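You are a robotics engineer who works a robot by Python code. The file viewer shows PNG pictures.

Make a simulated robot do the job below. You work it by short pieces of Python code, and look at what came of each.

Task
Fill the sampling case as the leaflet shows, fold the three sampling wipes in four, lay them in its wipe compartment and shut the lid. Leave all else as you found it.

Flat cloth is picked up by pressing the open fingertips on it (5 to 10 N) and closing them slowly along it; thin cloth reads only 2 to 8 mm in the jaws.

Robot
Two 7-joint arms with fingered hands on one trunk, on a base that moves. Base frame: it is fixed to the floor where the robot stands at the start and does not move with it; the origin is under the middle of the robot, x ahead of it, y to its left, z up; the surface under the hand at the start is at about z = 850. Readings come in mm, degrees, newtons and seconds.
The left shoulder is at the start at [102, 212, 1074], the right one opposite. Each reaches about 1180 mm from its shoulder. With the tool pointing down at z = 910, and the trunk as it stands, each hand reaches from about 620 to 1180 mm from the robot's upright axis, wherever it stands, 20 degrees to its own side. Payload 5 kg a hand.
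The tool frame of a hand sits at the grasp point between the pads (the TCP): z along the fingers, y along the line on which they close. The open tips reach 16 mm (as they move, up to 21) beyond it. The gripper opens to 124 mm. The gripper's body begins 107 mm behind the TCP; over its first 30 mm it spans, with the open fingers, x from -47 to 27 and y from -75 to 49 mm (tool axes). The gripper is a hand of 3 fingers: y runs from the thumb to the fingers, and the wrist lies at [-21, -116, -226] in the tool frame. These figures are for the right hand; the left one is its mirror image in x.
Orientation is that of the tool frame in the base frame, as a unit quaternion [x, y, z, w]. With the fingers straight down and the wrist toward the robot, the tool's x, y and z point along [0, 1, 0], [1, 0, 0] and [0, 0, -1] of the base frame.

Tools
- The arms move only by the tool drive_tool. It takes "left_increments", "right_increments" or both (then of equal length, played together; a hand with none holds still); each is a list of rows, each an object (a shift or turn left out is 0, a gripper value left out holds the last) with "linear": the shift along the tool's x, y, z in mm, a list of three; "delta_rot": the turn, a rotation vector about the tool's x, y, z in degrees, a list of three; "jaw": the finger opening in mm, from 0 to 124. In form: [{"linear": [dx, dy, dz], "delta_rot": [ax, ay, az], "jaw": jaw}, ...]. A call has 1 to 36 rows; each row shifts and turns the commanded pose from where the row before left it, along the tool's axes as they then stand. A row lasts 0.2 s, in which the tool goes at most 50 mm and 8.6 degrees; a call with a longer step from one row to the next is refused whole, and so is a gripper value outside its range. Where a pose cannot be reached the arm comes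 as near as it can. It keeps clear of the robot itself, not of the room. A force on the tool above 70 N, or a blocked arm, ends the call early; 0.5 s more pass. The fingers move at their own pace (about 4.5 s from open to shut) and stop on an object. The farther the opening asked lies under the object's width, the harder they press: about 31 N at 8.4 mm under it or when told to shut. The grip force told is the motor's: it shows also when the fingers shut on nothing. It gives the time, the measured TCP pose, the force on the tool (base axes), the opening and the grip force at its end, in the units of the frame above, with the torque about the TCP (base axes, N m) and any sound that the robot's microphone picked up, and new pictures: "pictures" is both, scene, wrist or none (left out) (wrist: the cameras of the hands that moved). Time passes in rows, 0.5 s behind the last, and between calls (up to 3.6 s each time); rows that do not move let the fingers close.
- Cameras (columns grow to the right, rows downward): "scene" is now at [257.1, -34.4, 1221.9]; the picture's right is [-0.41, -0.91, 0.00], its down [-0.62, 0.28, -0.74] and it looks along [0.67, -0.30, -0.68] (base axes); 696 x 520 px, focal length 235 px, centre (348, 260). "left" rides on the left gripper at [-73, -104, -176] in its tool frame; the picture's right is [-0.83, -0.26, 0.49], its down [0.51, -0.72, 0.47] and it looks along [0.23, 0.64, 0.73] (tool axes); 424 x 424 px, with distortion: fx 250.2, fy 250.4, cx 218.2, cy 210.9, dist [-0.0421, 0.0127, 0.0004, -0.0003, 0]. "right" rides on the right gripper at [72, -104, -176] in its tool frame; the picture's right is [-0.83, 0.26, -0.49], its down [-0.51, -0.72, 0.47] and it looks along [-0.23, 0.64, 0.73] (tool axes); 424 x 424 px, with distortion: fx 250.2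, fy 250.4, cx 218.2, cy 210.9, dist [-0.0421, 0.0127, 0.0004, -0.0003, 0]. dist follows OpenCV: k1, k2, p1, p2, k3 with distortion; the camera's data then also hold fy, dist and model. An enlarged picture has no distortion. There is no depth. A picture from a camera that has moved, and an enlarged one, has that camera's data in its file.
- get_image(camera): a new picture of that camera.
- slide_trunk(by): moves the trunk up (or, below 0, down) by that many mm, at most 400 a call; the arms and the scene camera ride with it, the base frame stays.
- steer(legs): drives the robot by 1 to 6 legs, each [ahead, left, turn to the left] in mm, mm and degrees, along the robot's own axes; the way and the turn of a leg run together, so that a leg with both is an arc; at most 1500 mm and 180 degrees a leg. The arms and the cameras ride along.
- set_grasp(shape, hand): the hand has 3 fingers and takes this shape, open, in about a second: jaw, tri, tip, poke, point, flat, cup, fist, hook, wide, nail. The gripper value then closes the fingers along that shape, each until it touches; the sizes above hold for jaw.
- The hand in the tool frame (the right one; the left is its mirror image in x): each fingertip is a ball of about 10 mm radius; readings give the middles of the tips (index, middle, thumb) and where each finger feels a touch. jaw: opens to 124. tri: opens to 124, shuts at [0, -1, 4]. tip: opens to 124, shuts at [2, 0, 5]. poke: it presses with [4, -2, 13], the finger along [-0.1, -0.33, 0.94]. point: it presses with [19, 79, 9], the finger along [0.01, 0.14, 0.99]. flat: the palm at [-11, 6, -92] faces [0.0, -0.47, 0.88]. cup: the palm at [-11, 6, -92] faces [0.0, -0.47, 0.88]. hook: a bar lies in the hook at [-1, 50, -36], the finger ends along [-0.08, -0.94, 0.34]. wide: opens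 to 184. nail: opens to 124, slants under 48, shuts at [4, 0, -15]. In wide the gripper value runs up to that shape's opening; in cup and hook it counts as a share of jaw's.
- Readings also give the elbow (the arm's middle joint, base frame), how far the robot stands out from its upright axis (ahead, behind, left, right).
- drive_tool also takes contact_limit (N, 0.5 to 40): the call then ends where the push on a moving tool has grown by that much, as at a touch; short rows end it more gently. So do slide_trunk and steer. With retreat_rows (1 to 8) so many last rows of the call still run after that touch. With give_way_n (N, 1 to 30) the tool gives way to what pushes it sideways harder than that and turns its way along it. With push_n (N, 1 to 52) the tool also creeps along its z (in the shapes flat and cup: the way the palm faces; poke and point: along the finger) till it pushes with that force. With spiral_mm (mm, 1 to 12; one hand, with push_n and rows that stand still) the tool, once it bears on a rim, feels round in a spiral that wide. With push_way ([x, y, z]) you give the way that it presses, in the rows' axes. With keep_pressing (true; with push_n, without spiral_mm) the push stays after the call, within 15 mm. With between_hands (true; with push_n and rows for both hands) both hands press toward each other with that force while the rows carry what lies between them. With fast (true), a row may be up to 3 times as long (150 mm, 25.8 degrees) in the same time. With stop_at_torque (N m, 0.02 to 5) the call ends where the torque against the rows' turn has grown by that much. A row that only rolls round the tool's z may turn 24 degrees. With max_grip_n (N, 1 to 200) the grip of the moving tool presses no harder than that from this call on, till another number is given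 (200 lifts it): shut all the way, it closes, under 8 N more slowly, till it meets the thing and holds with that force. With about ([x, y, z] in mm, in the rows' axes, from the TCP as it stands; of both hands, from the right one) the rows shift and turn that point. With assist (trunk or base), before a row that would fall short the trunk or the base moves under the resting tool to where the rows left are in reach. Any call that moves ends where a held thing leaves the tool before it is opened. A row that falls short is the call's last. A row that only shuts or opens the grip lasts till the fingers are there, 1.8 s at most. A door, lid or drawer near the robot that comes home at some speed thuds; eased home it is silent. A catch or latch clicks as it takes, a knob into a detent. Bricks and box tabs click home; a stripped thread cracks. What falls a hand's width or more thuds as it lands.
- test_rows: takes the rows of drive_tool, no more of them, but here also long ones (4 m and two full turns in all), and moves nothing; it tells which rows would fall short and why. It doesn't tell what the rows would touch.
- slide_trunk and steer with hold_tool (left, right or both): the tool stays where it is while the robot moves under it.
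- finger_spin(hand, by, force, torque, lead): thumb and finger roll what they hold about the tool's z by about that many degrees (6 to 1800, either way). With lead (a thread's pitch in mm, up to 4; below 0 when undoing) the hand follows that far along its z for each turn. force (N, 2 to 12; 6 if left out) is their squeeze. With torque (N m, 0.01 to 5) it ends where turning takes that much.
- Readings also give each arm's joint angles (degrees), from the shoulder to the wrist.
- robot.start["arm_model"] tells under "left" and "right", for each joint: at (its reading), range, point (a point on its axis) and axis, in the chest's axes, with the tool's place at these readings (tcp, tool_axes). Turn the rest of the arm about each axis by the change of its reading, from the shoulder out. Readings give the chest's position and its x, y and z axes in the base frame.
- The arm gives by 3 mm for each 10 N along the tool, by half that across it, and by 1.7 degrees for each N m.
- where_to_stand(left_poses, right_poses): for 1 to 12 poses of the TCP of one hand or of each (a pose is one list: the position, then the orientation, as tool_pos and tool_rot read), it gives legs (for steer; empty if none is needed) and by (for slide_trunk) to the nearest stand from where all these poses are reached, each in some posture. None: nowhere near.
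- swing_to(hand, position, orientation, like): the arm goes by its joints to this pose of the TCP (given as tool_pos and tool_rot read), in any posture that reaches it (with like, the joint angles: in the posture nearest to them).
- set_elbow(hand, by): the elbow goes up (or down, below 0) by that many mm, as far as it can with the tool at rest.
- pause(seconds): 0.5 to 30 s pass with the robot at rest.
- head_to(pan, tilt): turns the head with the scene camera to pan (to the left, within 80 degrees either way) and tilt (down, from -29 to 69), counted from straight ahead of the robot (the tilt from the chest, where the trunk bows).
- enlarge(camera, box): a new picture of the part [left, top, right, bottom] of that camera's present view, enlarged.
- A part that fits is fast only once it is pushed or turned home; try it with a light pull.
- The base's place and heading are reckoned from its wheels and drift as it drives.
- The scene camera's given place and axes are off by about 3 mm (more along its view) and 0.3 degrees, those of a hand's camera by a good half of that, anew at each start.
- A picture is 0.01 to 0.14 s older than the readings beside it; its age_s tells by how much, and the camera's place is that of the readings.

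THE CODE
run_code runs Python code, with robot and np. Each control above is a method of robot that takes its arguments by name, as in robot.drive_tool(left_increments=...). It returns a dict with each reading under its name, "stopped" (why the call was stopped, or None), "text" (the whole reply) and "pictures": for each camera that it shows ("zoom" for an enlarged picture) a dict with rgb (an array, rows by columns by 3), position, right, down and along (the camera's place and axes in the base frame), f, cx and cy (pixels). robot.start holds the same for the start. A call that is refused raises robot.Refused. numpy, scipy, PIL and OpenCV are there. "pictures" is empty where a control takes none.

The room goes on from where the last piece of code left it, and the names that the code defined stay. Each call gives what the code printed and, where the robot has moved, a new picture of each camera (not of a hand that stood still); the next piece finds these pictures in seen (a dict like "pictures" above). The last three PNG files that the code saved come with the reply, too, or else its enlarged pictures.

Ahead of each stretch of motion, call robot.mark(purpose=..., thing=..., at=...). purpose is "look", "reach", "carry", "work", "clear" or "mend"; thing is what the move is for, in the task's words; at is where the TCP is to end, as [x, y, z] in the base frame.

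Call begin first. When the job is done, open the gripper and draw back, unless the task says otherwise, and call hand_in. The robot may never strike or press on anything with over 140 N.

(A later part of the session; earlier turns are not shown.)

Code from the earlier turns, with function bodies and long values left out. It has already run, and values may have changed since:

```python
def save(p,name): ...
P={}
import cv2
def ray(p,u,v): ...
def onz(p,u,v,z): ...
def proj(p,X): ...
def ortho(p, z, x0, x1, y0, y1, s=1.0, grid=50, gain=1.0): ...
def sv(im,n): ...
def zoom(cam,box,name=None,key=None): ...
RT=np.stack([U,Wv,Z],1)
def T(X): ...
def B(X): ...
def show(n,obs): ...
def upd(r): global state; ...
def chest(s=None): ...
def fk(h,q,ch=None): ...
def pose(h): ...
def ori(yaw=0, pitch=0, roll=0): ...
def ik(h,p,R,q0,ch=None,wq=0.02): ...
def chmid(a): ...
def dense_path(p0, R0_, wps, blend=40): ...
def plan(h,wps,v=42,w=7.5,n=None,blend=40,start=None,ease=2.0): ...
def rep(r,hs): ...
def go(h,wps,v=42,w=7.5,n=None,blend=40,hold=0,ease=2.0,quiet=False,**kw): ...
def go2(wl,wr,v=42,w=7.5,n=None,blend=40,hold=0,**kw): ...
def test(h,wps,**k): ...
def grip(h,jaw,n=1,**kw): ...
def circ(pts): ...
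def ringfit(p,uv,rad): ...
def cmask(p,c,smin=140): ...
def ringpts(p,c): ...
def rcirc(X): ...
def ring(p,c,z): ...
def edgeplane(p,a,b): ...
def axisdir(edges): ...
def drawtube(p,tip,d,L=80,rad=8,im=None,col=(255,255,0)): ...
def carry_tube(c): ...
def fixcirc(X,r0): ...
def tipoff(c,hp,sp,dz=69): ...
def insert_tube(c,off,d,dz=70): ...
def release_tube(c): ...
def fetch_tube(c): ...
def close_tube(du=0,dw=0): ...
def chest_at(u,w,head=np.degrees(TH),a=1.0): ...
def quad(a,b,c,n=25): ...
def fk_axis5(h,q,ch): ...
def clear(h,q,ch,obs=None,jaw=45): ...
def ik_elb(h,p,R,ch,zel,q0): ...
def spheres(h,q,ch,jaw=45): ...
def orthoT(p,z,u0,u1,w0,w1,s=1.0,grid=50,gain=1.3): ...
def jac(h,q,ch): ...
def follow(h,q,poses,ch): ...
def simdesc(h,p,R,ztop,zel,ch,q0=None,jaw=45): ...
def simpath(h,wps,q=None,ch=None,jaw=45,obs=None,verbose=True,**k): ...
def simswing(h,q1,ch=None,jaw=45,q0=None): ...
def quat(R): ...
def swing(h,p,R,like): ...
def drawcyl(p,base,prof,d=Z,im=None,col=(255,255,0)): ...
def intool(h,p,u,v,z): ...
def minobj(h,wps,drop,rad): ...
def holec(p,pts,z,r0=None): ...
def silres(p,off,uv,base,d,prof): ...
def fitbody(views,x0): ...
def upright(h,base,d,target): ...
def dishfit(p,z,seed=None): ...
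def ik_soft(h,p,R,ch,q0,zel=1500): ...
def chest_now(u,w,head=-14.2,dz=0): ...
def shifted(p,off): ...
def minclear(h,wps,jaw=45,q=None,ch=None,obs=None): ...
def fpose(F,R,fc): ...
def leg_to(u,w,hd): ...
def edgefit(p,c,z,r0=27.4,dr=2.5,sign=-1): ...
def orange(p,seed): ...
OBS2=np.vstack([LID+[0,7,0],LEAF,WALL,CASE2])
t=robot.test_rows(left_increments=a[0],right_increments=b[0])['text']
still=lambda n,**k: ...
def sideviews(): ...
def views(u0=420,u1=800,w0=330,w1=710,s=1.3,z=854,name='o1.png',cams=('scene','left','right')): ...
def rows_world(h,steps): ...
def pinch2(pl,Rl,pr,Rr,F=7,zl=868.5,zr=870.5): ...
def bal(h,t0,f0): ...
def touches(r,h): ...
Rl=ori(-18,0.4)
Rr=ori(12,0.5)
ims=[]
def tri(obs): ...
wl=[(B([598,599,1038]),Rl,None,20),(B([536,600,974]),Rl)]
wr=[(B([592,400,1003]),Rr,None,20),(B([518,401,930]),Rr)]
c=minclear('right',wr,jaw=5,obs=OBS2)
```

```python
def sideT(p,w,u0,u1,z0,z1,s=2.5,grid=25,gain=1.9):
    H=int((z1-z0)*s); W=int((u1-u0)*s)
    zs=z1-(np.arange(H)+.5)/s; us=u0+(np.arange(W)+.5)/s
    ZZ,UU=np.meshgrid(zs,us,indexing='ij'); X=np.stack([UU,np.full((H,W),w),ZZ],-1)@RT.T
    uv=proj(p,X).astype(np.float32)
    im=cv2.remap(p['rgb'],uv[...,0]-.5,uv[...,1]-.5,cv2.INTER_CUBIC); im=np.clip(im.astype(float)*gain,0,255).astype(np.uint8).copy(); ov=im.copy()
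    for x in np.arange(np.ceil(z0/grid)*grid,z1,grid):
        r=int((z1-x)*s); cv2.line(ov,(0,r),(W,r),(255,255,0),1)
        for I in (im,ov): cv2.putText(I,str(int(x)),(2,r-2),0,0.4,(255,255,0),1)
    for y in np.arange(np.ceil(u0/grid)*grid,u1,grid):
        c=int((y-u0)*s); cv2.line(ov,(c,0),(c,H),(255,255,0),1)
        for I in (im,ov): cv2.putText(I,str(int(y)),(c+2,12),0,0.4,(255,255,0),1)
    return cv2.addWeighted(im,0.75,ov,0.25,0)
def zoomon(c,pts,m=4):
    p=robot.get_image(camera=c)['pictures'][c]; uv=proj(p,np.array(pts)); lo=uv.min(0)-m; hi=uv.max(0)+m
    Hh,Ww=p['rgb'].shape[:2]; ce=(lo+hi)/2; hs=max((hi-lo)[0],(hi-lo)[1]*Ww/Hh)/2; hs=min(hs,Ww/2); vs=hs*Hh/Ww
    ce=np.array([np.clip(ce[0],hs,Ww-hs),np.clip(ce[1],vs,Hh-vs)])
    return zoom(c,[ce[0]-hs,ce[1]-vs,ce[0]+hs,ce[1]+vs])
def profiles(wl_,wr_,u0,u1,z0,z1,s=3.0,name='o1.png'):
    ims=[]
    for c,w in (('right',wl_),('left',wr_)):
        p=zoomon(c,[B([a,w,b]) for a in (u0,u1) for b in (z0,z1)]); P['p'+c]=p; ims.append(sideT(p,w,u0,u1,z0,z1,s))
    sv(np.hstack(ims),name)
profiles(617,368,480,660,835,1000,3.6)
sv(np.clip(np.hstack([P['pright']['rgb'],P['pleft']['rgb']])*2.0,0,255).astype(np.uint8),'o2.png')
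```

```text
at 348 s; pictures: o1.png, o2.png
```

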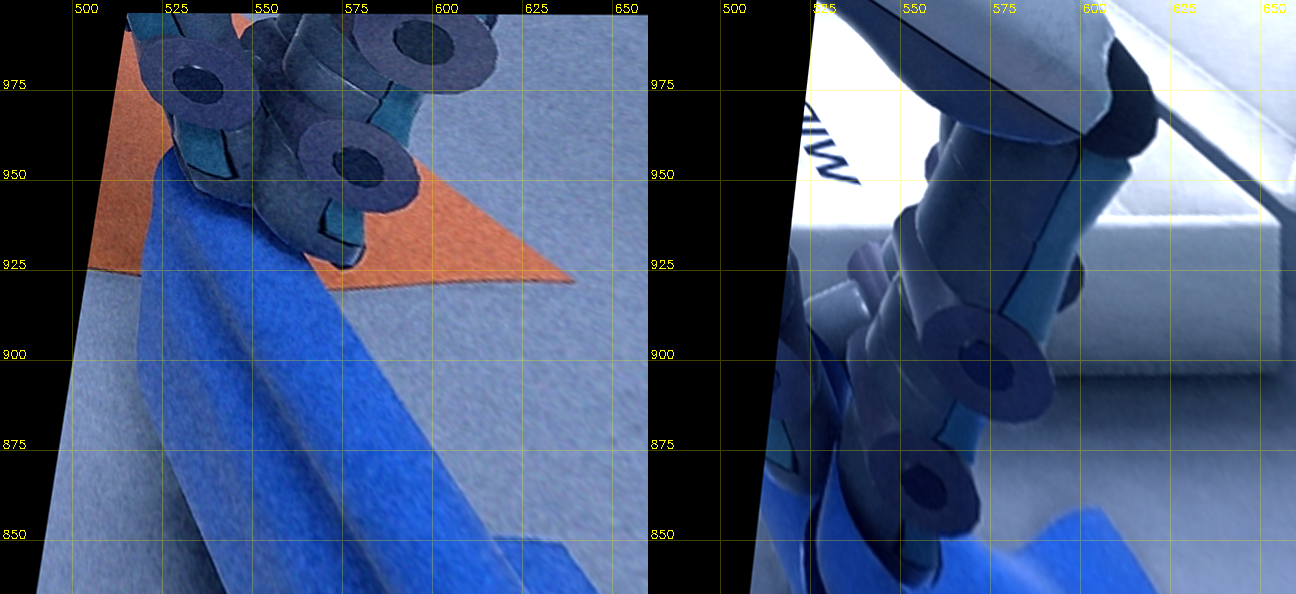

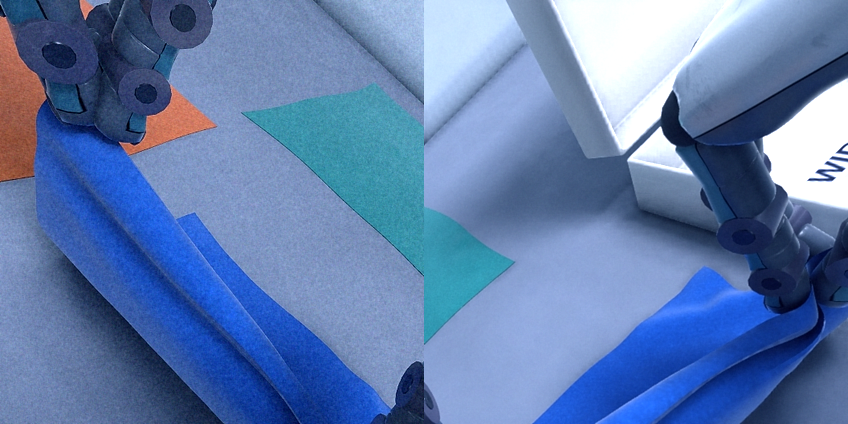

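```python
for k,p in P.items():
    print(k,p['rgb'].shape,T(p['position']).round(0),round(p['f']),end=' | ')
```

```text
L (520, 696, 3) [ 239.  105. 1233.] 235 | R (520, 696, 3) [ 232.  -24. 1233.] 235 | S (520, 696, 3) [ 258.   29. 1222.] 235 | l0 (424, 424, 3) [ 684.   72. 1271.] 250 | r0 (424, 424, 3) [ 519. -440. 1276.] 250 | R_rack (520, 696, 3) [ 232.  -24. 1233.] 1221 | R_case (520, 696, 3) [ 232.  -24. 1233.] 509 | r0_rack (424, 424, 3) [ 519. -440. 1276.] 639 | l0_holes (424, 424, 3) [ 684.   72. 1271.] 814 | H (520, 696, 3) [ 130.   14. 1523.] 235 | l1 (424, 424, 3) [ 685.   73. 1551.] 250 | r1 (424, 424, 3) [ 520. -440. 1556.] 250 | l1_b (424, 424, 3) [ 685.   73. 1551.] 528 | H_rack (520, 696, 3) [ 130.   14. 1523.] 1409 | H_case (520, 696, 3) [ 130.   14. 1523.] 1437 | r1_rack (424, 424, 3) [ 520. -440. 1556.] 913 | H_all (520, 696, 3) [ 130.   14. 1523.] 814 | l1_holes (424, 424, 3) [ 685.   73. 1551.] 1125 | r2 (424, 424, 3) [ 449. -260. 1160.] 405 | r2z (424, 424, 3) [ 449. -260. 1160.] 867 | H2 (520, 696, 3) [ 131.   14. 1523.] 1404 | g1 (424, 424, 3) [ 449. -257. 1111.] 748 | c1 (424, 424, 3) [ 545.   39. 1167.] 250 | c1z (424, 424, 3) [ 545.   39. 1167.] 747 | c1s (520, 696, 3) [ 131.   14. 1523.] 1629 | c1h (424, 424, 3) [ 545.   39. 1167.] 574 | c1s2 (520, 696, 3) [ 131.   14. 1523.] 2036 | c1t (424, 424, 3) [ 545.   39. 1167.] 1499 | c2t (424, 424, 3) [ 565.   30. 1138.] 1164 | c2s (520, 696, 3) [ 131.   14. 1523.] 2305 | g2 (424, 424, 3) [ 454. -341. 1110.] 748 | t (424, 424, 3) [ 524.  -81. 1150.] 650 | s (520, 696, 3) [ 301.    8. 1524.] 1796 | arm (520, 696, 3) [ 130.   14. 1524.] 543 | tubes_done (520, 696, 3) [ 131.   14. 1523.] 1629 | r3_case (424, 424, 3) [ 595. -146. 1411.] 681 | r3_all (424, 424, 3) [ 595. -146. 1411.] 366 | r4 (424, 424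, 3) [ 715. -260. 1411.] 250 | l4 (424, 424, 3) [ 855.  -70. 1551.] 250 | s4 (520, 696, 3) [ 304.    8. 1523.] 235 | r4z (424, 424, 3) [ 715. -260. 1411.] 473 | l4z (424, 424, 3) [ 855.  -70. 1551.] 438 | r5 (424, 424, 3) [ 906.  -80. 1372.] 250 | l5 (424, 424, 3) [ 883.  339. 1307.] 250 | s5 (520, 696, 3) [ 303.    8. 1523.] 235 | l5z (424, 424, 3) [ 883.  339. 1307.] 659 | r5a (424, 424, 3) [ 906.  -80. 1372.] 914 | r5b (424, 424, 3) [ 906.  -80. 1372.] 682 | l6 (424, 424, 3) [ 885.  337. 1141.] 651 | r6 (424, 424, 3) [ 905.  -79. 1157.] 651 | l6f (424, 424, 3) [ 885.  337. 1141.] 250 | r6f (424, 424, 3) [ 905.  -79. 1157.] 250 | b2side (424, 424, 3) [ 905.  -79. 1157.] 1426 | lt (424, 424, 3) [ 885.  337. 1141.] 1763 | rt (424, 424, 3) [ 905.  -79. 1157.] 1766 | l7 (424, 424, 3) [ 882.  342. 1086.] 748 | r7 (424, 424, 3) [ 900.  -87. 1094.] 748 | r7f (424, 424, 3) [ 900.  -87. 1094.] 250 | l7f (424, 424, 3) [ 882.  342. 1086.] 250 | r7b (424, 424, 3) [ 900.  -87. 1094.] 1016 | l7b (424, 424, 3) [ 882.  342. 1086.] 1291 | l8 (424, 424, 3) [ 882.  342. 1086.] 748 | r8 (424, 424, 3) [ 905. -216. 1135.] 748 | r8f (424, 424, 3) [ 905. -216. 1135.] 250 | s8 (520, 696, 3) [ 302.    8. 1523.] 905 | r8d (424, 424, 3) [ 905. -216. 1135.] 1009 | r9 (424, 424, 3) [ 908. -214. 1091.] 748 | r10 (424, 424, 3) [ 907. -212. 1091.] 748 | r10d (424, 424, 3) [ 907. -212. 1091.] 842 | r10f (424, 424, 3) [ 907. -212. 1091.] 250 | r11f (424, 424, 3) [ 524.  -81. 1150.] 250 | l11f (424, 424, 3) [ 524.  338. 1298.] 250 | l11 (424, 424, 3) [ 524.  338. 1298.] 1316 | r11 (424, 424, 3) [ 524.  -81. 1150.] 1054 | l11b (424, 424, 3) [ 524.  338. 1298.] 1052 | l12 (424, 424, 3) [ 525.  339. 1297.] 1316 | r12 (424, 424, 3) [ 506. -108. 1092.] 1168 | s12 (520, 696, 3) [ 302.    8. 1524.] 1796 | l13 (424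, 424, 3) [ 525.  338. 1297.] 1052 | s13 (520, 696, 3) [ 303.    8. 1522.] 1629 | l14 (424, 424, 3) [ 513.  172. 1108.] 1168 | s14 (520, 696, 3) [ 303.    8. 1523.] 1796 | r14 (424, 424, 3) [ 501. -311. 1238.] 1313 | l14f (424, 424, 3) [ 513.  172. 1108.] 250 | r14f (424, 424, 3) [ 501. -311. 1238.] 250 | s14f (520, 696, 3) [ 303.    8. 1523.] 235 | l14c (424, 424, 3) [ 513.  172. 1108.] 448 | s15 (520, 696, 3) [ 303.    8. 1523.] 1486 | l16 (424, 424, 3) [ 742.  415. 1095.] 613 | l17 (424, 424, 3) [ 738.  418. 1050.] 614 | l18 (424, 424, 3) [ 738.  418. 1050.] 614 | l19 (424, 424, 3) [ 462.  157. 1094.] 578 | s19 (520, 696, 3) [ 303.    8. 1523.] 1357 | r19 (424, 424, 3) [ 501. -311. 1238.] 869 | l20 (424, 424, 3) [ 462.  171. 1061.] 578 | s20 (520, 696, 3) [ 303.    8. 1523.] 1357 | l21 (424, 424, 3) [ 460.   59. 1106.] 578 | l22 (424, 424, 3) [ 460.   95. 1104.] 578 | s22 (520, 696, 3) [ 303.    8. 1522.] 1357 | s23 (520, 696, 3) [ 303.    8. 1523.] 1357 | l23f (424, 424, 3) [ 541.  635. 1276.] 250 | r23f (424, 424, 3) [ 610. -350. 1394.] 250 | s23f (520, 696, 3) [ 303.    8. 1523.] 235 | r23 (424, 424, 3) [ 610. -350. 1394.] 1497 | l23 (424, 424, 3) [ 541.  635. 1276.] 1497 | s23z (520, 696, 3) [ 303.    8. 1523.] 3214 | r24f (424, 424, 3) [ 762. -521. 1394.] 250 | s24f (520, 696, 3) [ 376. -249. 1523.] 235 | l24f (424, 424, 3) [ 457.  417. 1276.] 250 | r24 (424, 424, 3) [ 762. -521. 1394.] 1451 | r25 (424, 424, 3) [ 916. -510. 1104.] 613 | r26 (424, 424, 3) [ 916. -511. 1048.] 614 | r27 (424, 424, 3) [ 462.  -95. 1096.] 579 | s27 (520, 696, 3) [ 377. -250. 1522.] 1357 | l27 (424, 424, 3) [ 457.  416. 1276.] 1168 | r28 (424, 424, 3) [ 463.    6. 1105.] 579 | l28 (424, 424, 3) [ 457.  416. 1276.] 1168 | r29 (424, 424, 3) [ 464.  -26. 1104.] 579 | l29 (424, 424, 3) [ 457.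  416. 1276.] 1165 | s29 (520, 696, 3) [ 378. -250. 1522.] 1357 | s30 (520, 696, 3) [ 378. -250. 1522.] 1357 | l30 (424, 424, 3) [ 457.  416. 1276.] 1165 | r30f (424, 424, 3) [ 911. -326. 1261.] 250 | r30 (424, 424, 3) [ 911. -326. 1261.] 1290 | r31 (424, 424, 3) [ 912. -331. 1100.] 613 | r32 (424, 424, 3) [ 917. -330. 1049.] 614 | r33 (424, 424, 3) [ 916. -330. 1049.] 614 | r34 (424, 424, 3) [ 534.  -91. 1084.] 548 | l34 (424, 424, 3) [ 457.  416. 1277.] 1165 | s34 (520, 696, 3) [ 377. -250. 1522.] 1357 | r35 (424, 424, 3) [ 539.  -89. 1062.] 548 | l35 (424, 424, 3) [ 457.  416. 1277.] 1165 | s35 (520, 696, 3) [ 377. -250. 1522.] 1357 | r36 (424, 424, 3) [ 539.  -90. 1057.] 548 | l36 (424, 424, 3) [ 457.  416. 1276.] 1165 | s36 (520, 696, 3) [ 378. -250. 1522.] 1357 | l37 (424, 424, 3) [ 457.  416. 1276.] 1165 | s37 (520, 696, 3) [ 377. -250. 1523.] 1110 | r37f (424, 424, 3) [ 469. -164. 1225.] 250 | r37 (424, 424, 3) [ 469. -164. 1225.] 875 | w0 (520, 696, 3) [ 197.  623. 1523.] 235 | rw0 (424, 424, 3) [ 305.  665. 1226.] 250 | lw0 (424, 424, 3) [ 436. 1230. 1277.] 250 | w0z (520, 696, 3) [ 197.  623. 1523.] 409 | lw1 (424, 424, 3) [ 372.  585. 1069.] 493 | rw1 (424, 424, 3) [ 364.  460. 1069.] 494 | lw1f (424, 424, 3) [ 372.  585. 1069.] 250 | rw1f (424, 424, 3) [ 364.  460. 1069.] 250 | sw1f (520, 696, 3) [ 197.  622. 1522.] 235 | sw1 (520, 696, 3) [ 197.  622. 1522.] 842 | lw2f (424, 424, 3) [ 374.  586. 1036.] 250 | rw2f (424, 424, 3) [ 372.  459. 1041.] 250 | sw2 (520, 696, 3) [ 197.  623. 1522.] 842 | vscene (520, 696, 3) [ 199.  623. 1521.] 1267 | vleft (424, 424, 3) [ 413.  564. 1148.] 250 | vright (424, 424, 3) [ 398.  450. 1106.] 250 | h1 (520, 696, 3) [ 197.  623. 1522.] 814 | a (424, 424, 3) [ 603.  561. 1070.] 1248 | b (424, 424, 3) [ 604.  449. 1064.] 955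 | c (520, 696, 3) [ 198.  623. 1522.] 1409 | h (520, 696, 3) [ 199.  623. 1521.] 1018 | left0 (424, 424, 3) [ 511.  563. 1234.] 1147 | left1 (424, 424, 3) [ 511.  563. 1234.] 1125 | right0 (424, 424, 3) [ 508.  449. 1201.] 1122 | right1 (424, 424, 3) [ 508.  449. 1201.] 1153 | pright (424, 424, 3) [ 398.  450. 1106.] 434 | pleft (424, 424, 3) [ 413.  564. 1148.] 472 |
at 348 s; pictures: none, as the robot has not moved
```

```python
sv(orthoT(P['w0z'],854,430,1080,340,990,1.3,50,1.5),'o1.png')
a=zoomon('left',[B([520,520,980]),B([560,400,880]),B([500,400,880])]); b=zoomon('right',[B([536,610,980]),B([560,480,880]),B([500,480,880])])
sv(np.clip(cv2.resize(np.hstack([a['rgb'],b['rgb']]),None,fx=1.7,fy=1.7,interpolation=cv2.INTER_CUBIC)*2.0,0,255).astype(np.uint8),'o2.png')
c=zoomon('scene',[B([536,630,980]),B([620,500,854]),B([520,630,854])]); sv(np.clip(c['rgb']*1.8,0,255).astype(np.uint8),'o3.png')
```

```text
at 348 s; pictures: o1.png, o2.png, o3.png
```

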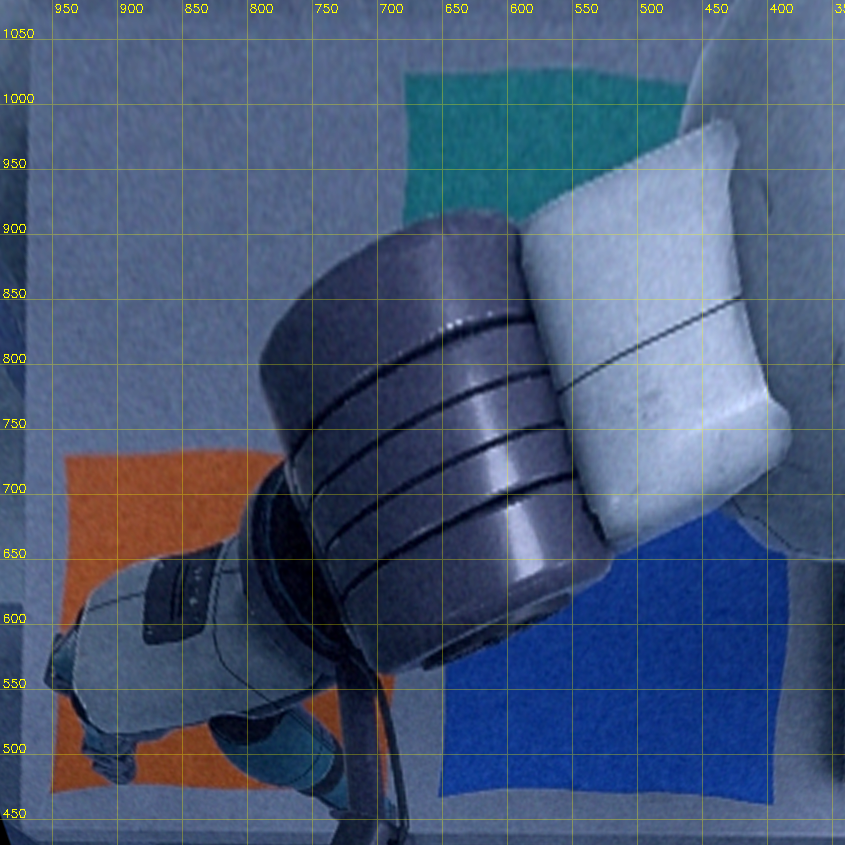

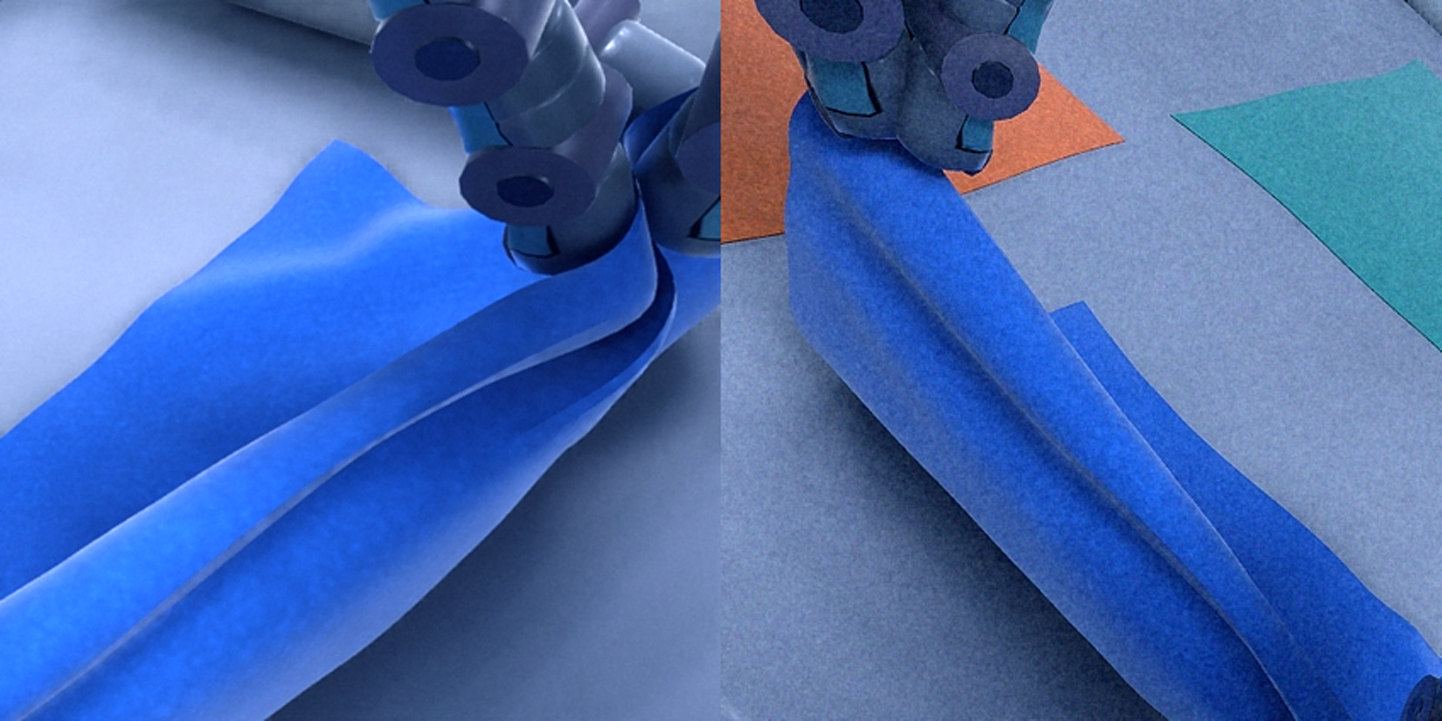

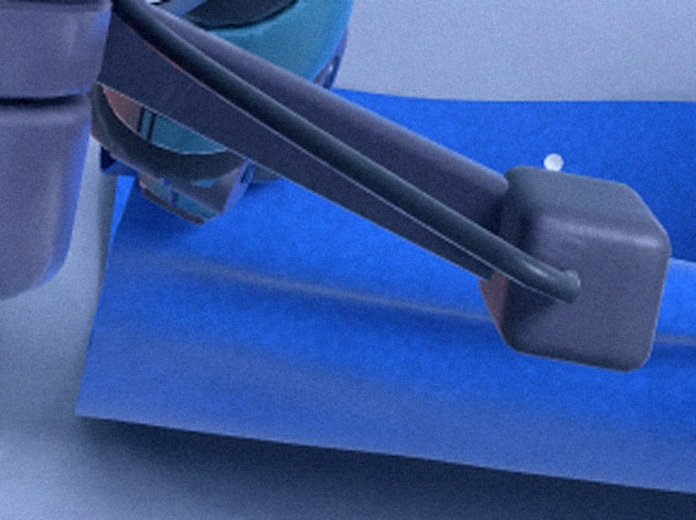

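```python
am=robot.start['arm_model']
print([ (j['range']) for j in am['left']['joints']] if 'joints' in am['left'] else am['left'])
Rl2=ori(-18,-12); Rr2=ori(12,-12)
wl=[(B([490,600,945]),Rl2)]; wr=[(B([474,400,905]),Rr2)]
simpath('left',wl,jaw=5,obs=OBS2); simpath('right',wr,jaw=5,obs=OBS2)
a=plan('left',wl,v=12,w=4,n=7)[0]; b=plan('right',wr,v=12,w=4,n=7)[0]
print(robot.test_rows(left_increments=a,right_increments=b)['text'])
```

```text
{'at': [138.63, 26.34, -74.93, 98.54, 68.41, -96.39, 67.83], 'range': [[-66.0, 170.0], [-23.0, 147.0], [-147.0, 147.0], [2.0, 144.0], [-164.0, 164.0], [-115.0, 115.0], [-172.0, 172.0]], 'point': [[20.0, 127.9, 0.0], [20.0, 211.7, 0.0], [105.0, 275.4, 96.5], [306.5, 392.9, 339.5], [327.9, 273.8, 420.8], [327.6, -3.0, 537.3], [380.4, -2.9, 521.7]], 'axis': [[0.0, -1.0, 0.0], [-0.7505, 0.0, 0.6609], [-0.5923, -0.4437, -0.6725], [0.8009, -0.233, -0.5516], [0.0009, 0.9217, -0.388], [-0.2622, -0.3742, -0.8895], [-0.9591, -0.0007, 0.283]], 'slides': [False, False, False, False, False, False, False], 'tcp': [555.0, -24.0, 425.1], 'tool_axes': [[0.0003, 1.0, 0.0035], [0.8032, -0.0023, 0.5957], [0.5957, 0.0026, -0.8032]]}
left 4 rows end q [ 85.  35. -99. 133.  42. -83.  85.] elb [ 481. 1079. 1233.] min clear ('tips', 243) row 2 end [('tips', 243), ('fing', 246)] err 0.0 qmin [ 85.  35. -99. 133.  31. -83.  85.] qmax [ 86.  37. -99. 135.  42. -82.  86.]
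right 4 rows end q [  79.   71. -100.  139.   36.  -65.   69.] elb [ 258.  -29. 1278.] min clear ('tips', 39) row 3 end [('tips', 39), ('ttip', 52)] err 0.0 qmin [  78.   71. -100.  139.   25.  -65.   69.] qmax [ 79.  72. -99. 140.  36. -61.  73.]
every row is in reach
left fingertips at the last pose, as now bent (base frame): [[619.0, 453.0, 940.0], [630.0, 476.0, 940.0], [616.0, 467.0, 943.0]]
right fingertips at the last pose, as now bent (base frame): [[560.0, 282.0, 899.0], [558.0, 256.0, 899.0], [545.0, 273.0, 903.0]]
at 348 s; pictures: scene
```

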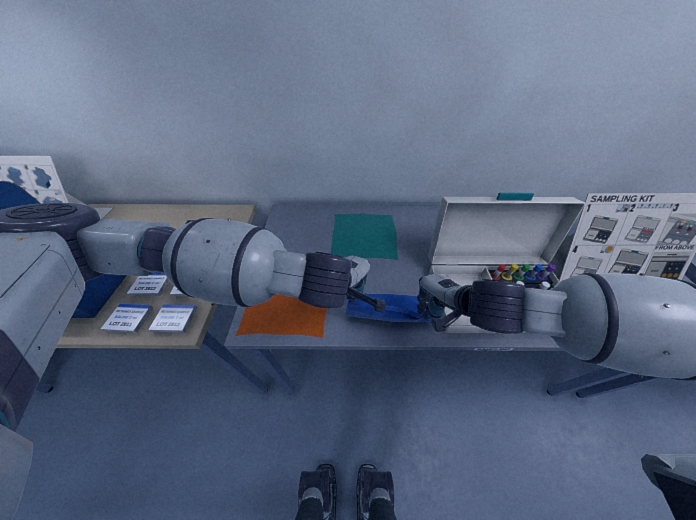

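```python
Rl2=ori(-18,-24); Rr2=ori(12,-22)
wl=[(B([474,600,936]),Rl2)]; wr=[(B([463,400,900]),Rr2)]
simpath('left',wl,jaw=5,obs=OBS2); simpath('right',wr,jaw=5,obs=OBS2)
a=plan('left',wl,v=12,w=4,n=7)[0]; b=plan('right',wr,v=12,w=4,n=7)[0]
t=robot.test_rows(left_increments=a,right_increments=b)['text']; print(t[:80])
if t.startswith('every'):
    go2(wl,wr,v=14,w=5,hold=2)
    a=zoomon('left',[B([470,620,940]),B([630,370,850]),B([460,380,880])]); b=zoomon('right',[B([470,630,950]),B([640,620,850]),B([460,400,880]),B([620,400,850])])
    sv(np.clip(cv2.resize(np.hstack([a['rgb'],b['rgb']]),None,fx=1.7,fy=1.7,interpolation=cv2.INTER_CUBIC)*1.8,0,255).astype(np.uint8),'o2.png')
    views(420,700,330,690,1.5)
```

```text
left 6 rows end q [ 85.  33. -98. 128.  56. -83.  81.] elb [ 490. 1065. 1235.] min clear ('fing', 238) row 5 end [('fing', 238), ('tips', 241)] err 0.0 qmin [ 85.  33. -99. 128.  31. -83.  81.] qmax [ 86.  37. -98. 135.  56. -82.  86.]
right 5 rows end q [  81.   68. -101.  136.   49.  -69.   64.] elb [ 283.  -18. 1278.] min clear ('tips', 39) row 3 end [('tips', 40), ('fing', 50)] err 0.0 qmin [  78.   68. -101.  136.   26.  -69.   64.] qmax [ 81.  72. -99. 140.  49. -61.  73.]
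Traceback (most recent call last):
  File "code143", line 5, in <module>
    t=robot.test_rows(left_increments=a,right_increments=b)['text']; print(t[:80])
      ~~~~~~~~~~~~~~~^^^^^^^^^^^^^^^^^^^^^^^^^^^^^^^^^^^^^^
Refused: give rows for one hand, or as many for the one as for the other
at 348 s; pictures: none, as the robot has not moved
```

```python
def ok2(wl,wr,**k):
    N=max(len(plan('left',wl,**k)[0]),len(plan('right',wr,**k)[0]))
    t=robot.test_rows(left_increments=plan('left',wl,n=N,**k)[0][:36],right_increments=plan('right',wr,n=N,**k)[0][:36])['text']
    if not t.startswith('every'): print(t)
    return t.startswith('every')
def ok1(h,wps,**k):
    t=robot.test_rows(**{h+'_increments':plan(h,wps,**k)[0][:36]})['text']
    if not t.startswith('every'): print(t)
    return t.startswith('every')
def big(ims,name,g=1.8,f=1.7): sv(np.clip(cv2.resize(np.hstack([i['rgb'] for i in ims]),None,fx=f,fy=f,interpolation=cv2.INTER_CUBIC)*g,0,255).astype(np.uint8),name)
if ok2(wl,wr):
    go2(wl,wr,v=14,w=5,hold=2)
    a=zoomon('left',[B([470,620,940]),B([630,370,850]),B([460,380,880])]); b=zoomon('right',[B([470,630,950]),B([640,620,850]),B([460,400,880]),B([620,400,850])])
    big([a,b],'o2.png')
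    views(420,700,330,690,1.5)
```

```text
left T [473.7 599.9 936.5] F(T) [ 1.1 -0.8  1. ] grip 0.0 25.1 q [ 85.  33. -98. 128.  56. -84.  81.] elb [ 491. 1065. 1234.]
right T [462.9 399.4 899.1] F(T) [0.4 0.2 0.1] grip 0.0 25.0 q [  82.   68. -101.  136.   48.  -68.   64.] elb [ 281.  -19. 1279.]
   | left_mean force: [0.81, -1.0, 0.99]
   | right_mean force: [0.4, 0.02, 0.02]
   | left joints allow a turn about the tool's z of: [240.0, -130.0]
   | right joints allow a turn about the tool's z of: [100.0, -230.0]
at 350 s; pictures: scene, right, left, o2.png, o1.png
```

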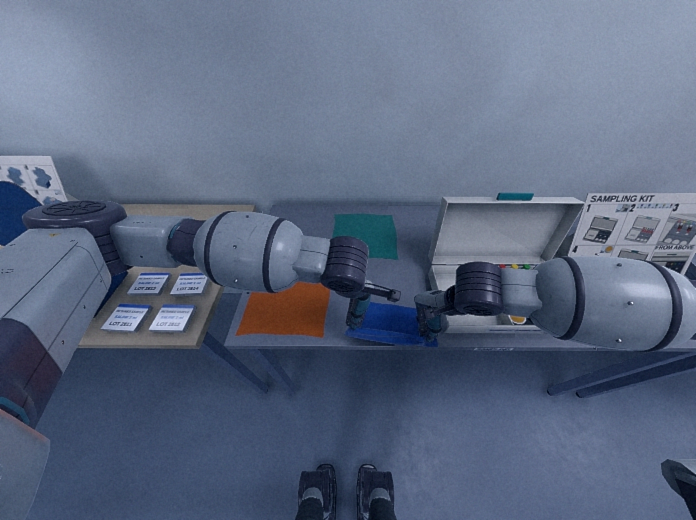

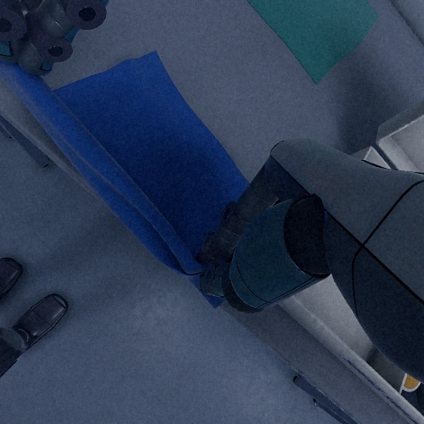

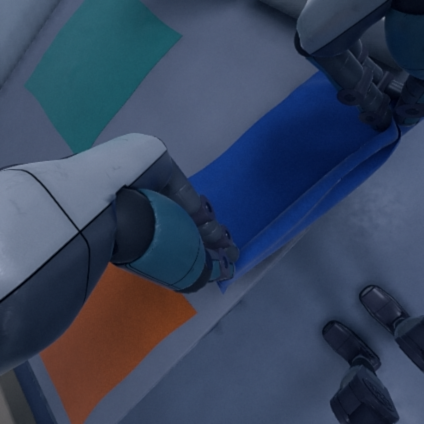

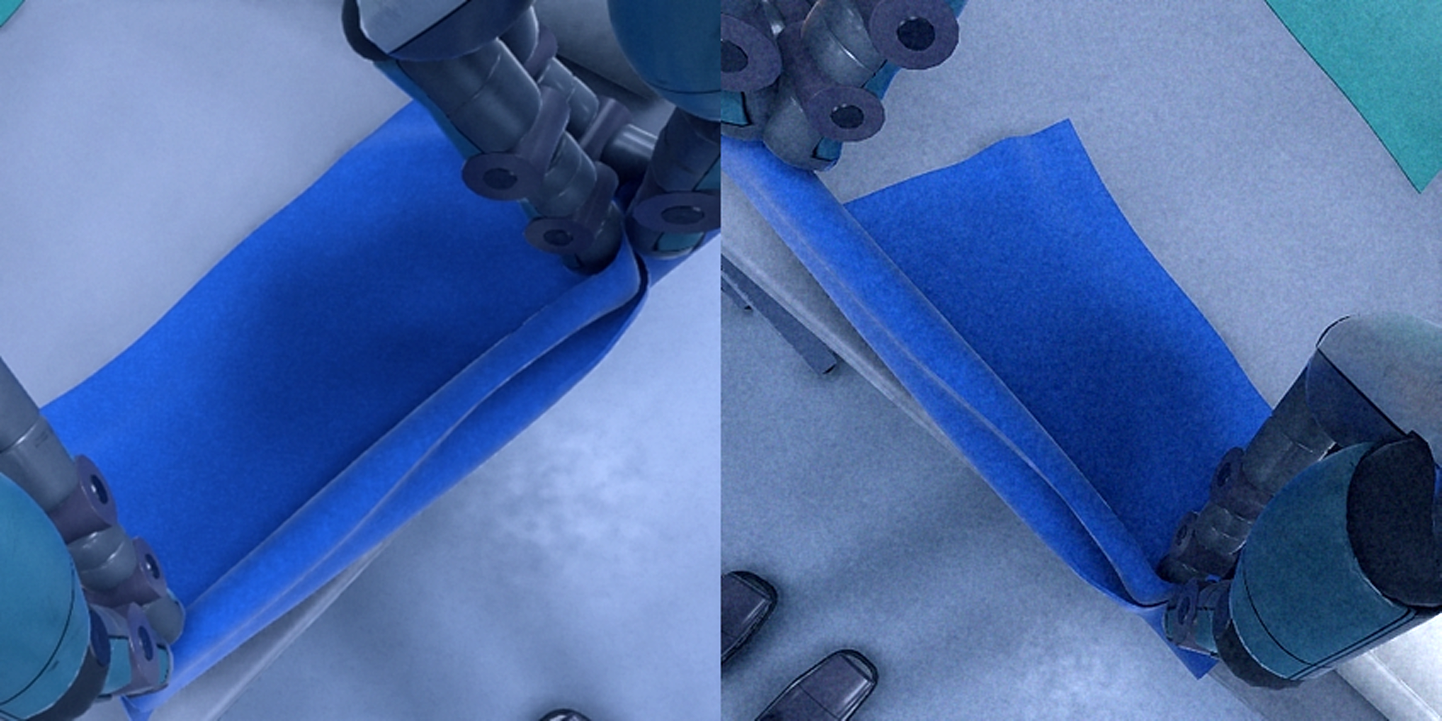

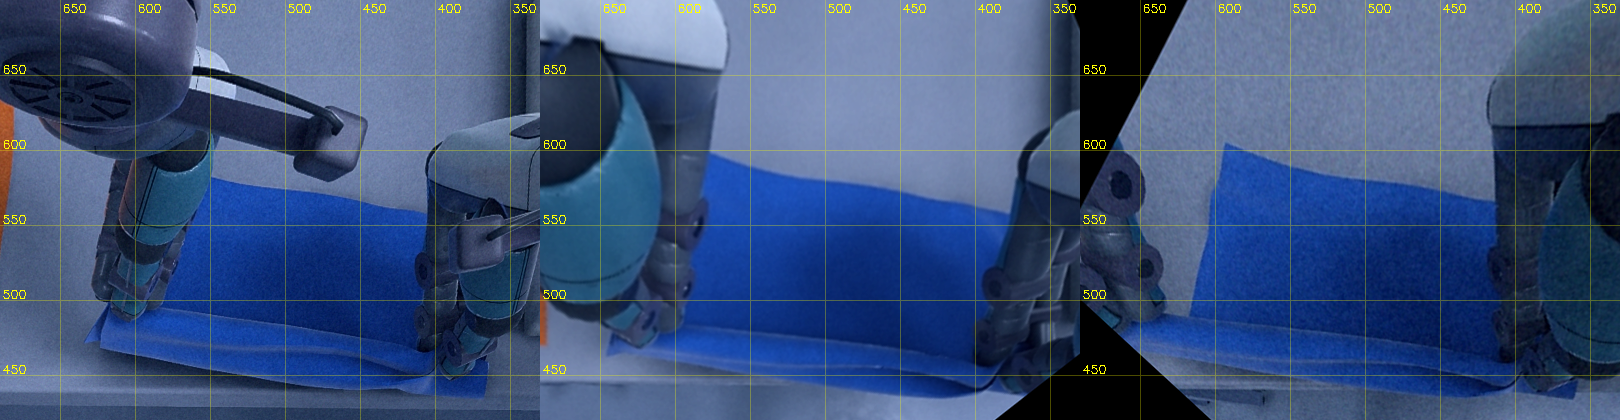

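```python
Rl=ori(-18,0.4); Rr=ori(12,0.5)
wl=[(B([478,602,1080]),ori(-18,-10),None,30),(B([545,604,1050]),ori(-18,-4),None,30),(B([728,604,908]),Rl,None,8),(B([712,604,880]),Rl,None,8),(B([690,604,872]),Rl)]
wr=[(B([474,403,1050]),ori(12,-10),None,30),(B([540,405,1016]),ori(12,-4),None,30),(B([690,405,902]),Rr,None,8),(B([676,405,880]),Rr,None,8),(B([658,405,874]),Rr)]
c=minclear('right',wr,jaw=5,obs=OBS2)
if c>15 and ok2(wl,wr,v=24):
    robot.mark(purpose='mend',thing='blue sampling wipe (lay out flat, edge was tucked under)',at=B([674,504,873]).tolist())
    go2(wl[:3],wr[:3],v=26)
    profiles(622,372,620,800,835,950,3.6,'o1.png')
    big([P['pright'],P['pleft']],'o2.png')
    views(460,800,330,690,1.5,name='o3.png')
```

```text
min clear ('knuck', 36) at [687. 405. 898.] end q [ 79.  61. -97. 119.  29. -52.  68.]
right hand would fall short: row 7, 8 (row 7: joint 4 at its end (1 is at the shoulder); short by 21.0 mm and 2.0 degrees; another posture of the arm reaches the last pose; with assist the robot looks for a place from which the rows are in reach)
left fingertips at the last pose, as now bent (base frame): [[815.0, 408.0, 866.0], [825.0, 431.0, 867.0], [811.0, 421.0, 867.0]]
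right fingertips at the last pose, as now bent (base frame): [[740.0, 243.0, 869.0], [738.0, 217.0, 869.0], [725.0, 233.0, 870.0]]
at 350 s; pictures: scene
```

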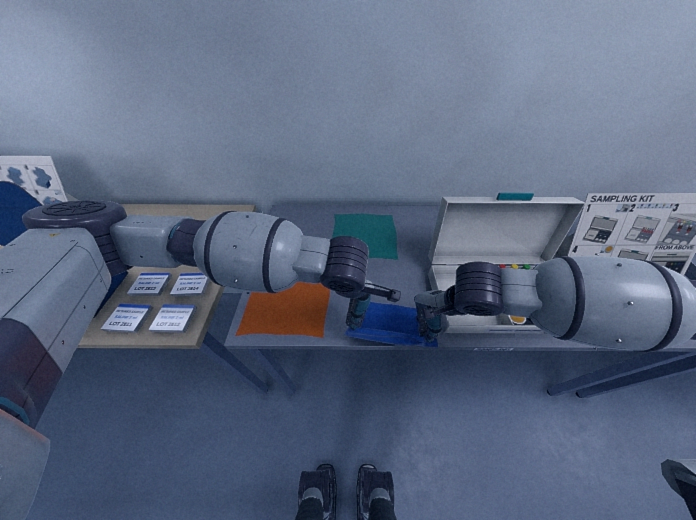

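```python
wl=[(B([484,602,1080]),ori(-18,-22),None,30),(B([548,604,1050]),ori(-18,-12),None,30),(B([728,604,908]),Rl,None,8),(B([712,604,880]),Rl,None,8),(B([690,604,872]),Rl)]
wr=[(B([482,403,1050]),ori(12,-22),None,30),(B([544,405,1016]),ori(12,-12),None,30),(B([690,405,902]),Rr,None,8),(B([676,405,880]),Rr,None,8),(B([658,405,874]),Rr)]
c=minclear('right',wr,jaw=5,obs=OBS2)
if c>15 and ok2(wl,wr,v=24):
    robot.mark(purpose='mend',thing='blue sampling wipe (lay out flat, edge was tucked under)',at=B([674,504,873]).tolist())
    go2(wl[:3],wr[:3],v=26)
    profiles(622,372,620,800,835,950,3.6,'o1.png')
    big([P['pright'],P['pleft']],'o2.png')
    views(460,800,330,690,1.5,name='o3.png')
```

```text
min clear ('knuck', 36) at [687. 405. 897.] end q [ 78.  61. -97. 119.  29. -52.  68.]
left T [728.1 603.1 908.2] F(T) [-0.1 -0.   0.3] grip 0.0 24.8 q [ 84.  34. -96. 106.  36. -62.  70.] elb [ 484. 1068. 1227.]
right T [690.7 405.1 902.3] F(T) [0.4 0.  0.2] grip 0.0 25.0 q [ 81.  60. -95. 116.  36. -52.  63.] elb [ 337.   16. 1260.]
   | left joints allow a turn about the tool's z of: [210.0, -120.0]
   | right joints allow a turn about the tool's z of: [120.0, -210.0]
at 355 s; pictures: scene, right, left, o1.png, o2.png, o3.png
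```

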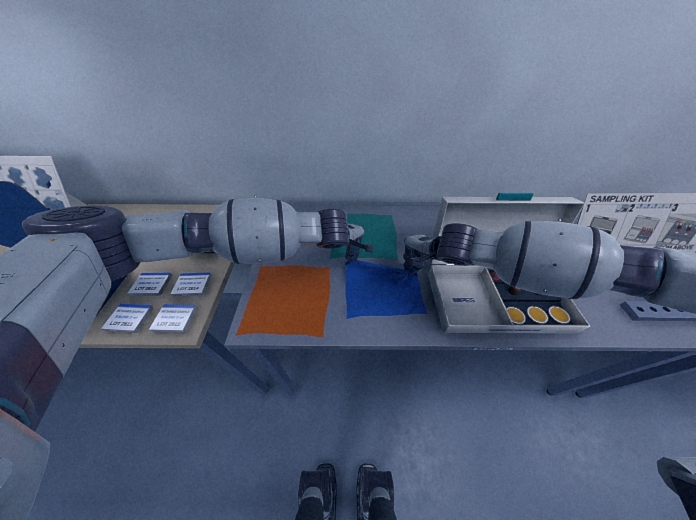

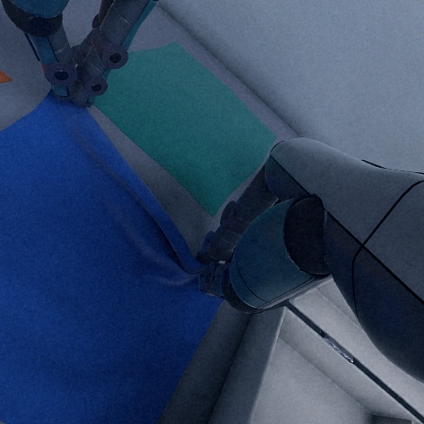

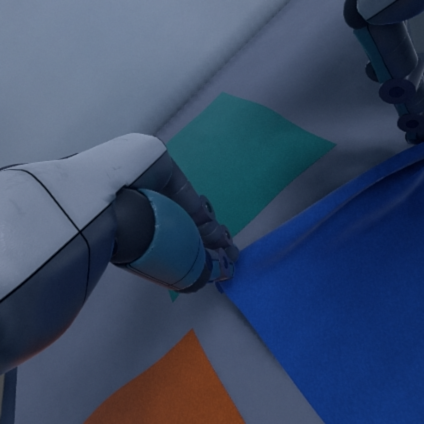

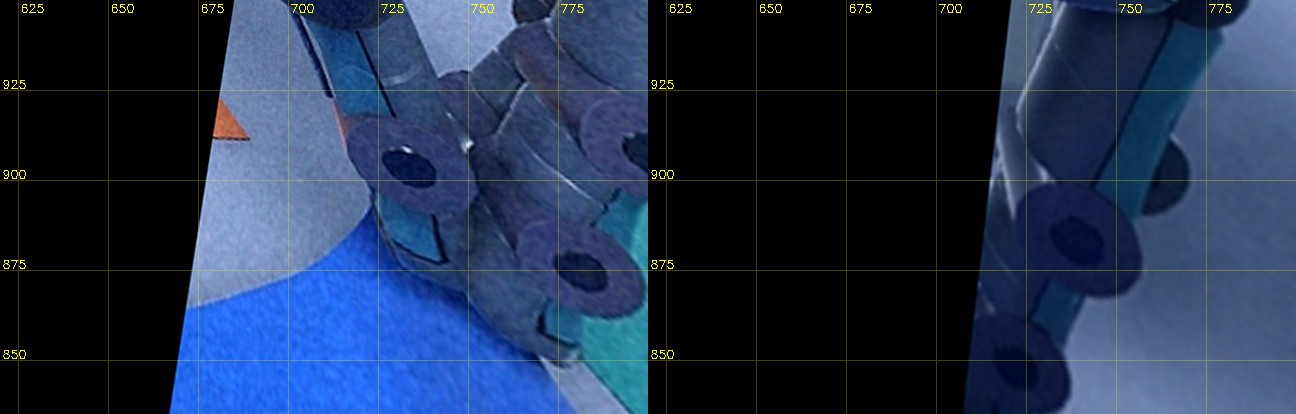

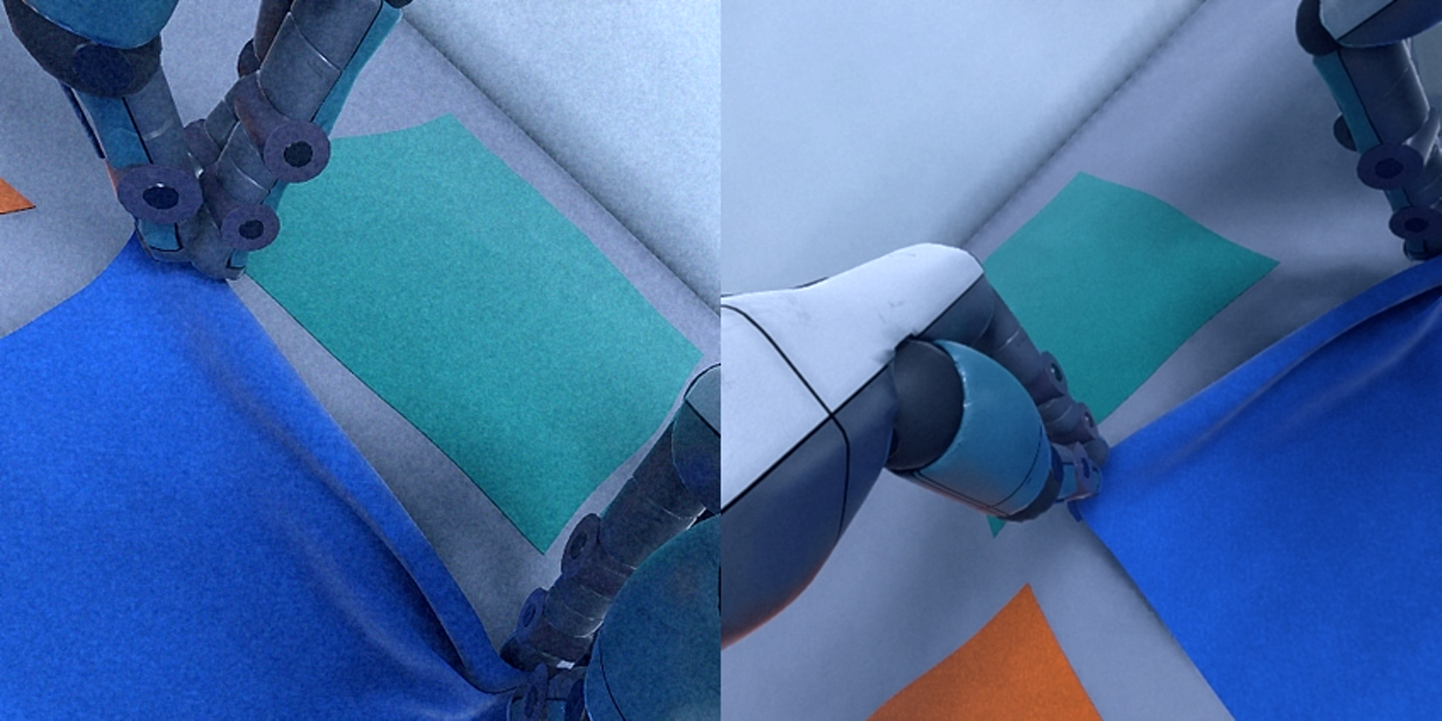

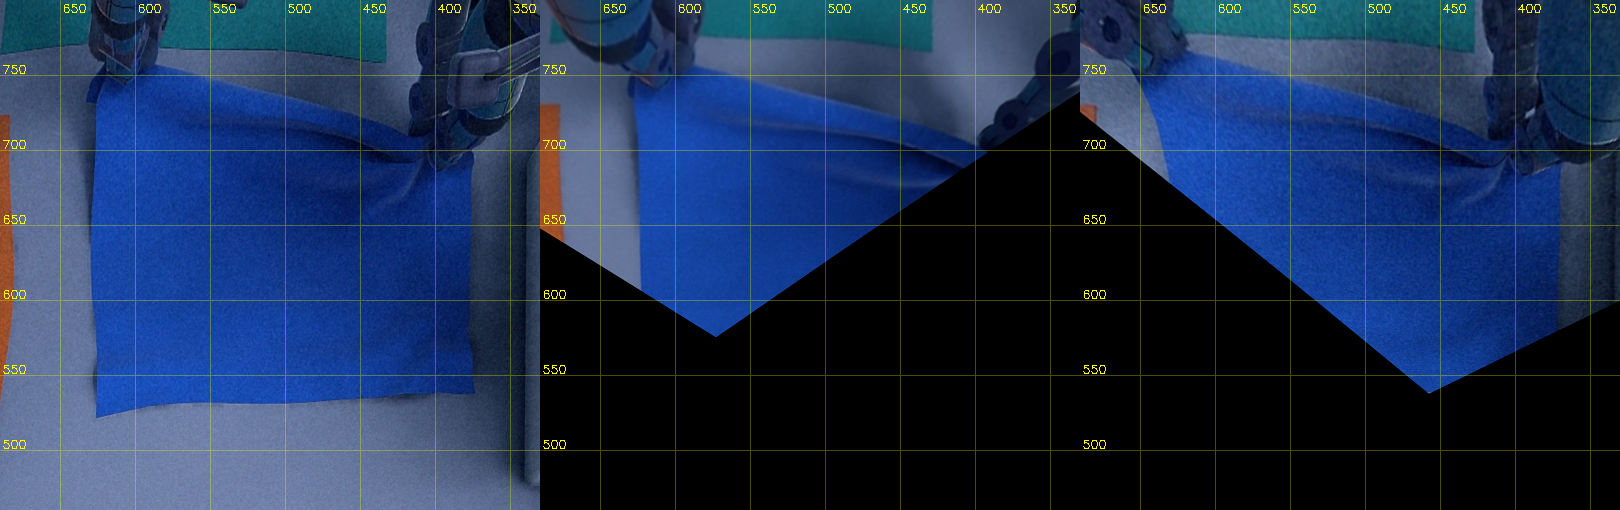

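```python
go2([(B([714,604,886]),Rl,None,12),(B([688,604,873]),Rl)],[(B([677,405,884]),Rr,None,12),(B([650,405,875]),Rr)],v=12)
views(460,800,330,690,1.5,name='o3.png')
sv(np.clip(np.hstack(list(sideviews()))*1.5,0,255).astype(np.uint8),'o2.png')
```

```text
left T [688.2 603.9 872.5] F(T) [-0.  -0.3  0.8] grip 0.0 25.2 q [ 80.  35. -97. 110.  29. -63.  74.] elb [ 471. 1077. 1201.]
right T [649.5 405.7 874.2] F(T) [ 0.5  0.5 -0.5] grip 0.0 24.5 q [ 78.  62. -97. 120.  28. -52.  68.] elb [ 317.    5. 1249.]
   | left joints allow a turn about the tool's z of: [50.0, -110.0]
   | right joints allow a turn about the tool's z of: [120.0, -40.0]
at 356 s; pictures: scene, right, left, o3.png, o2.png
```

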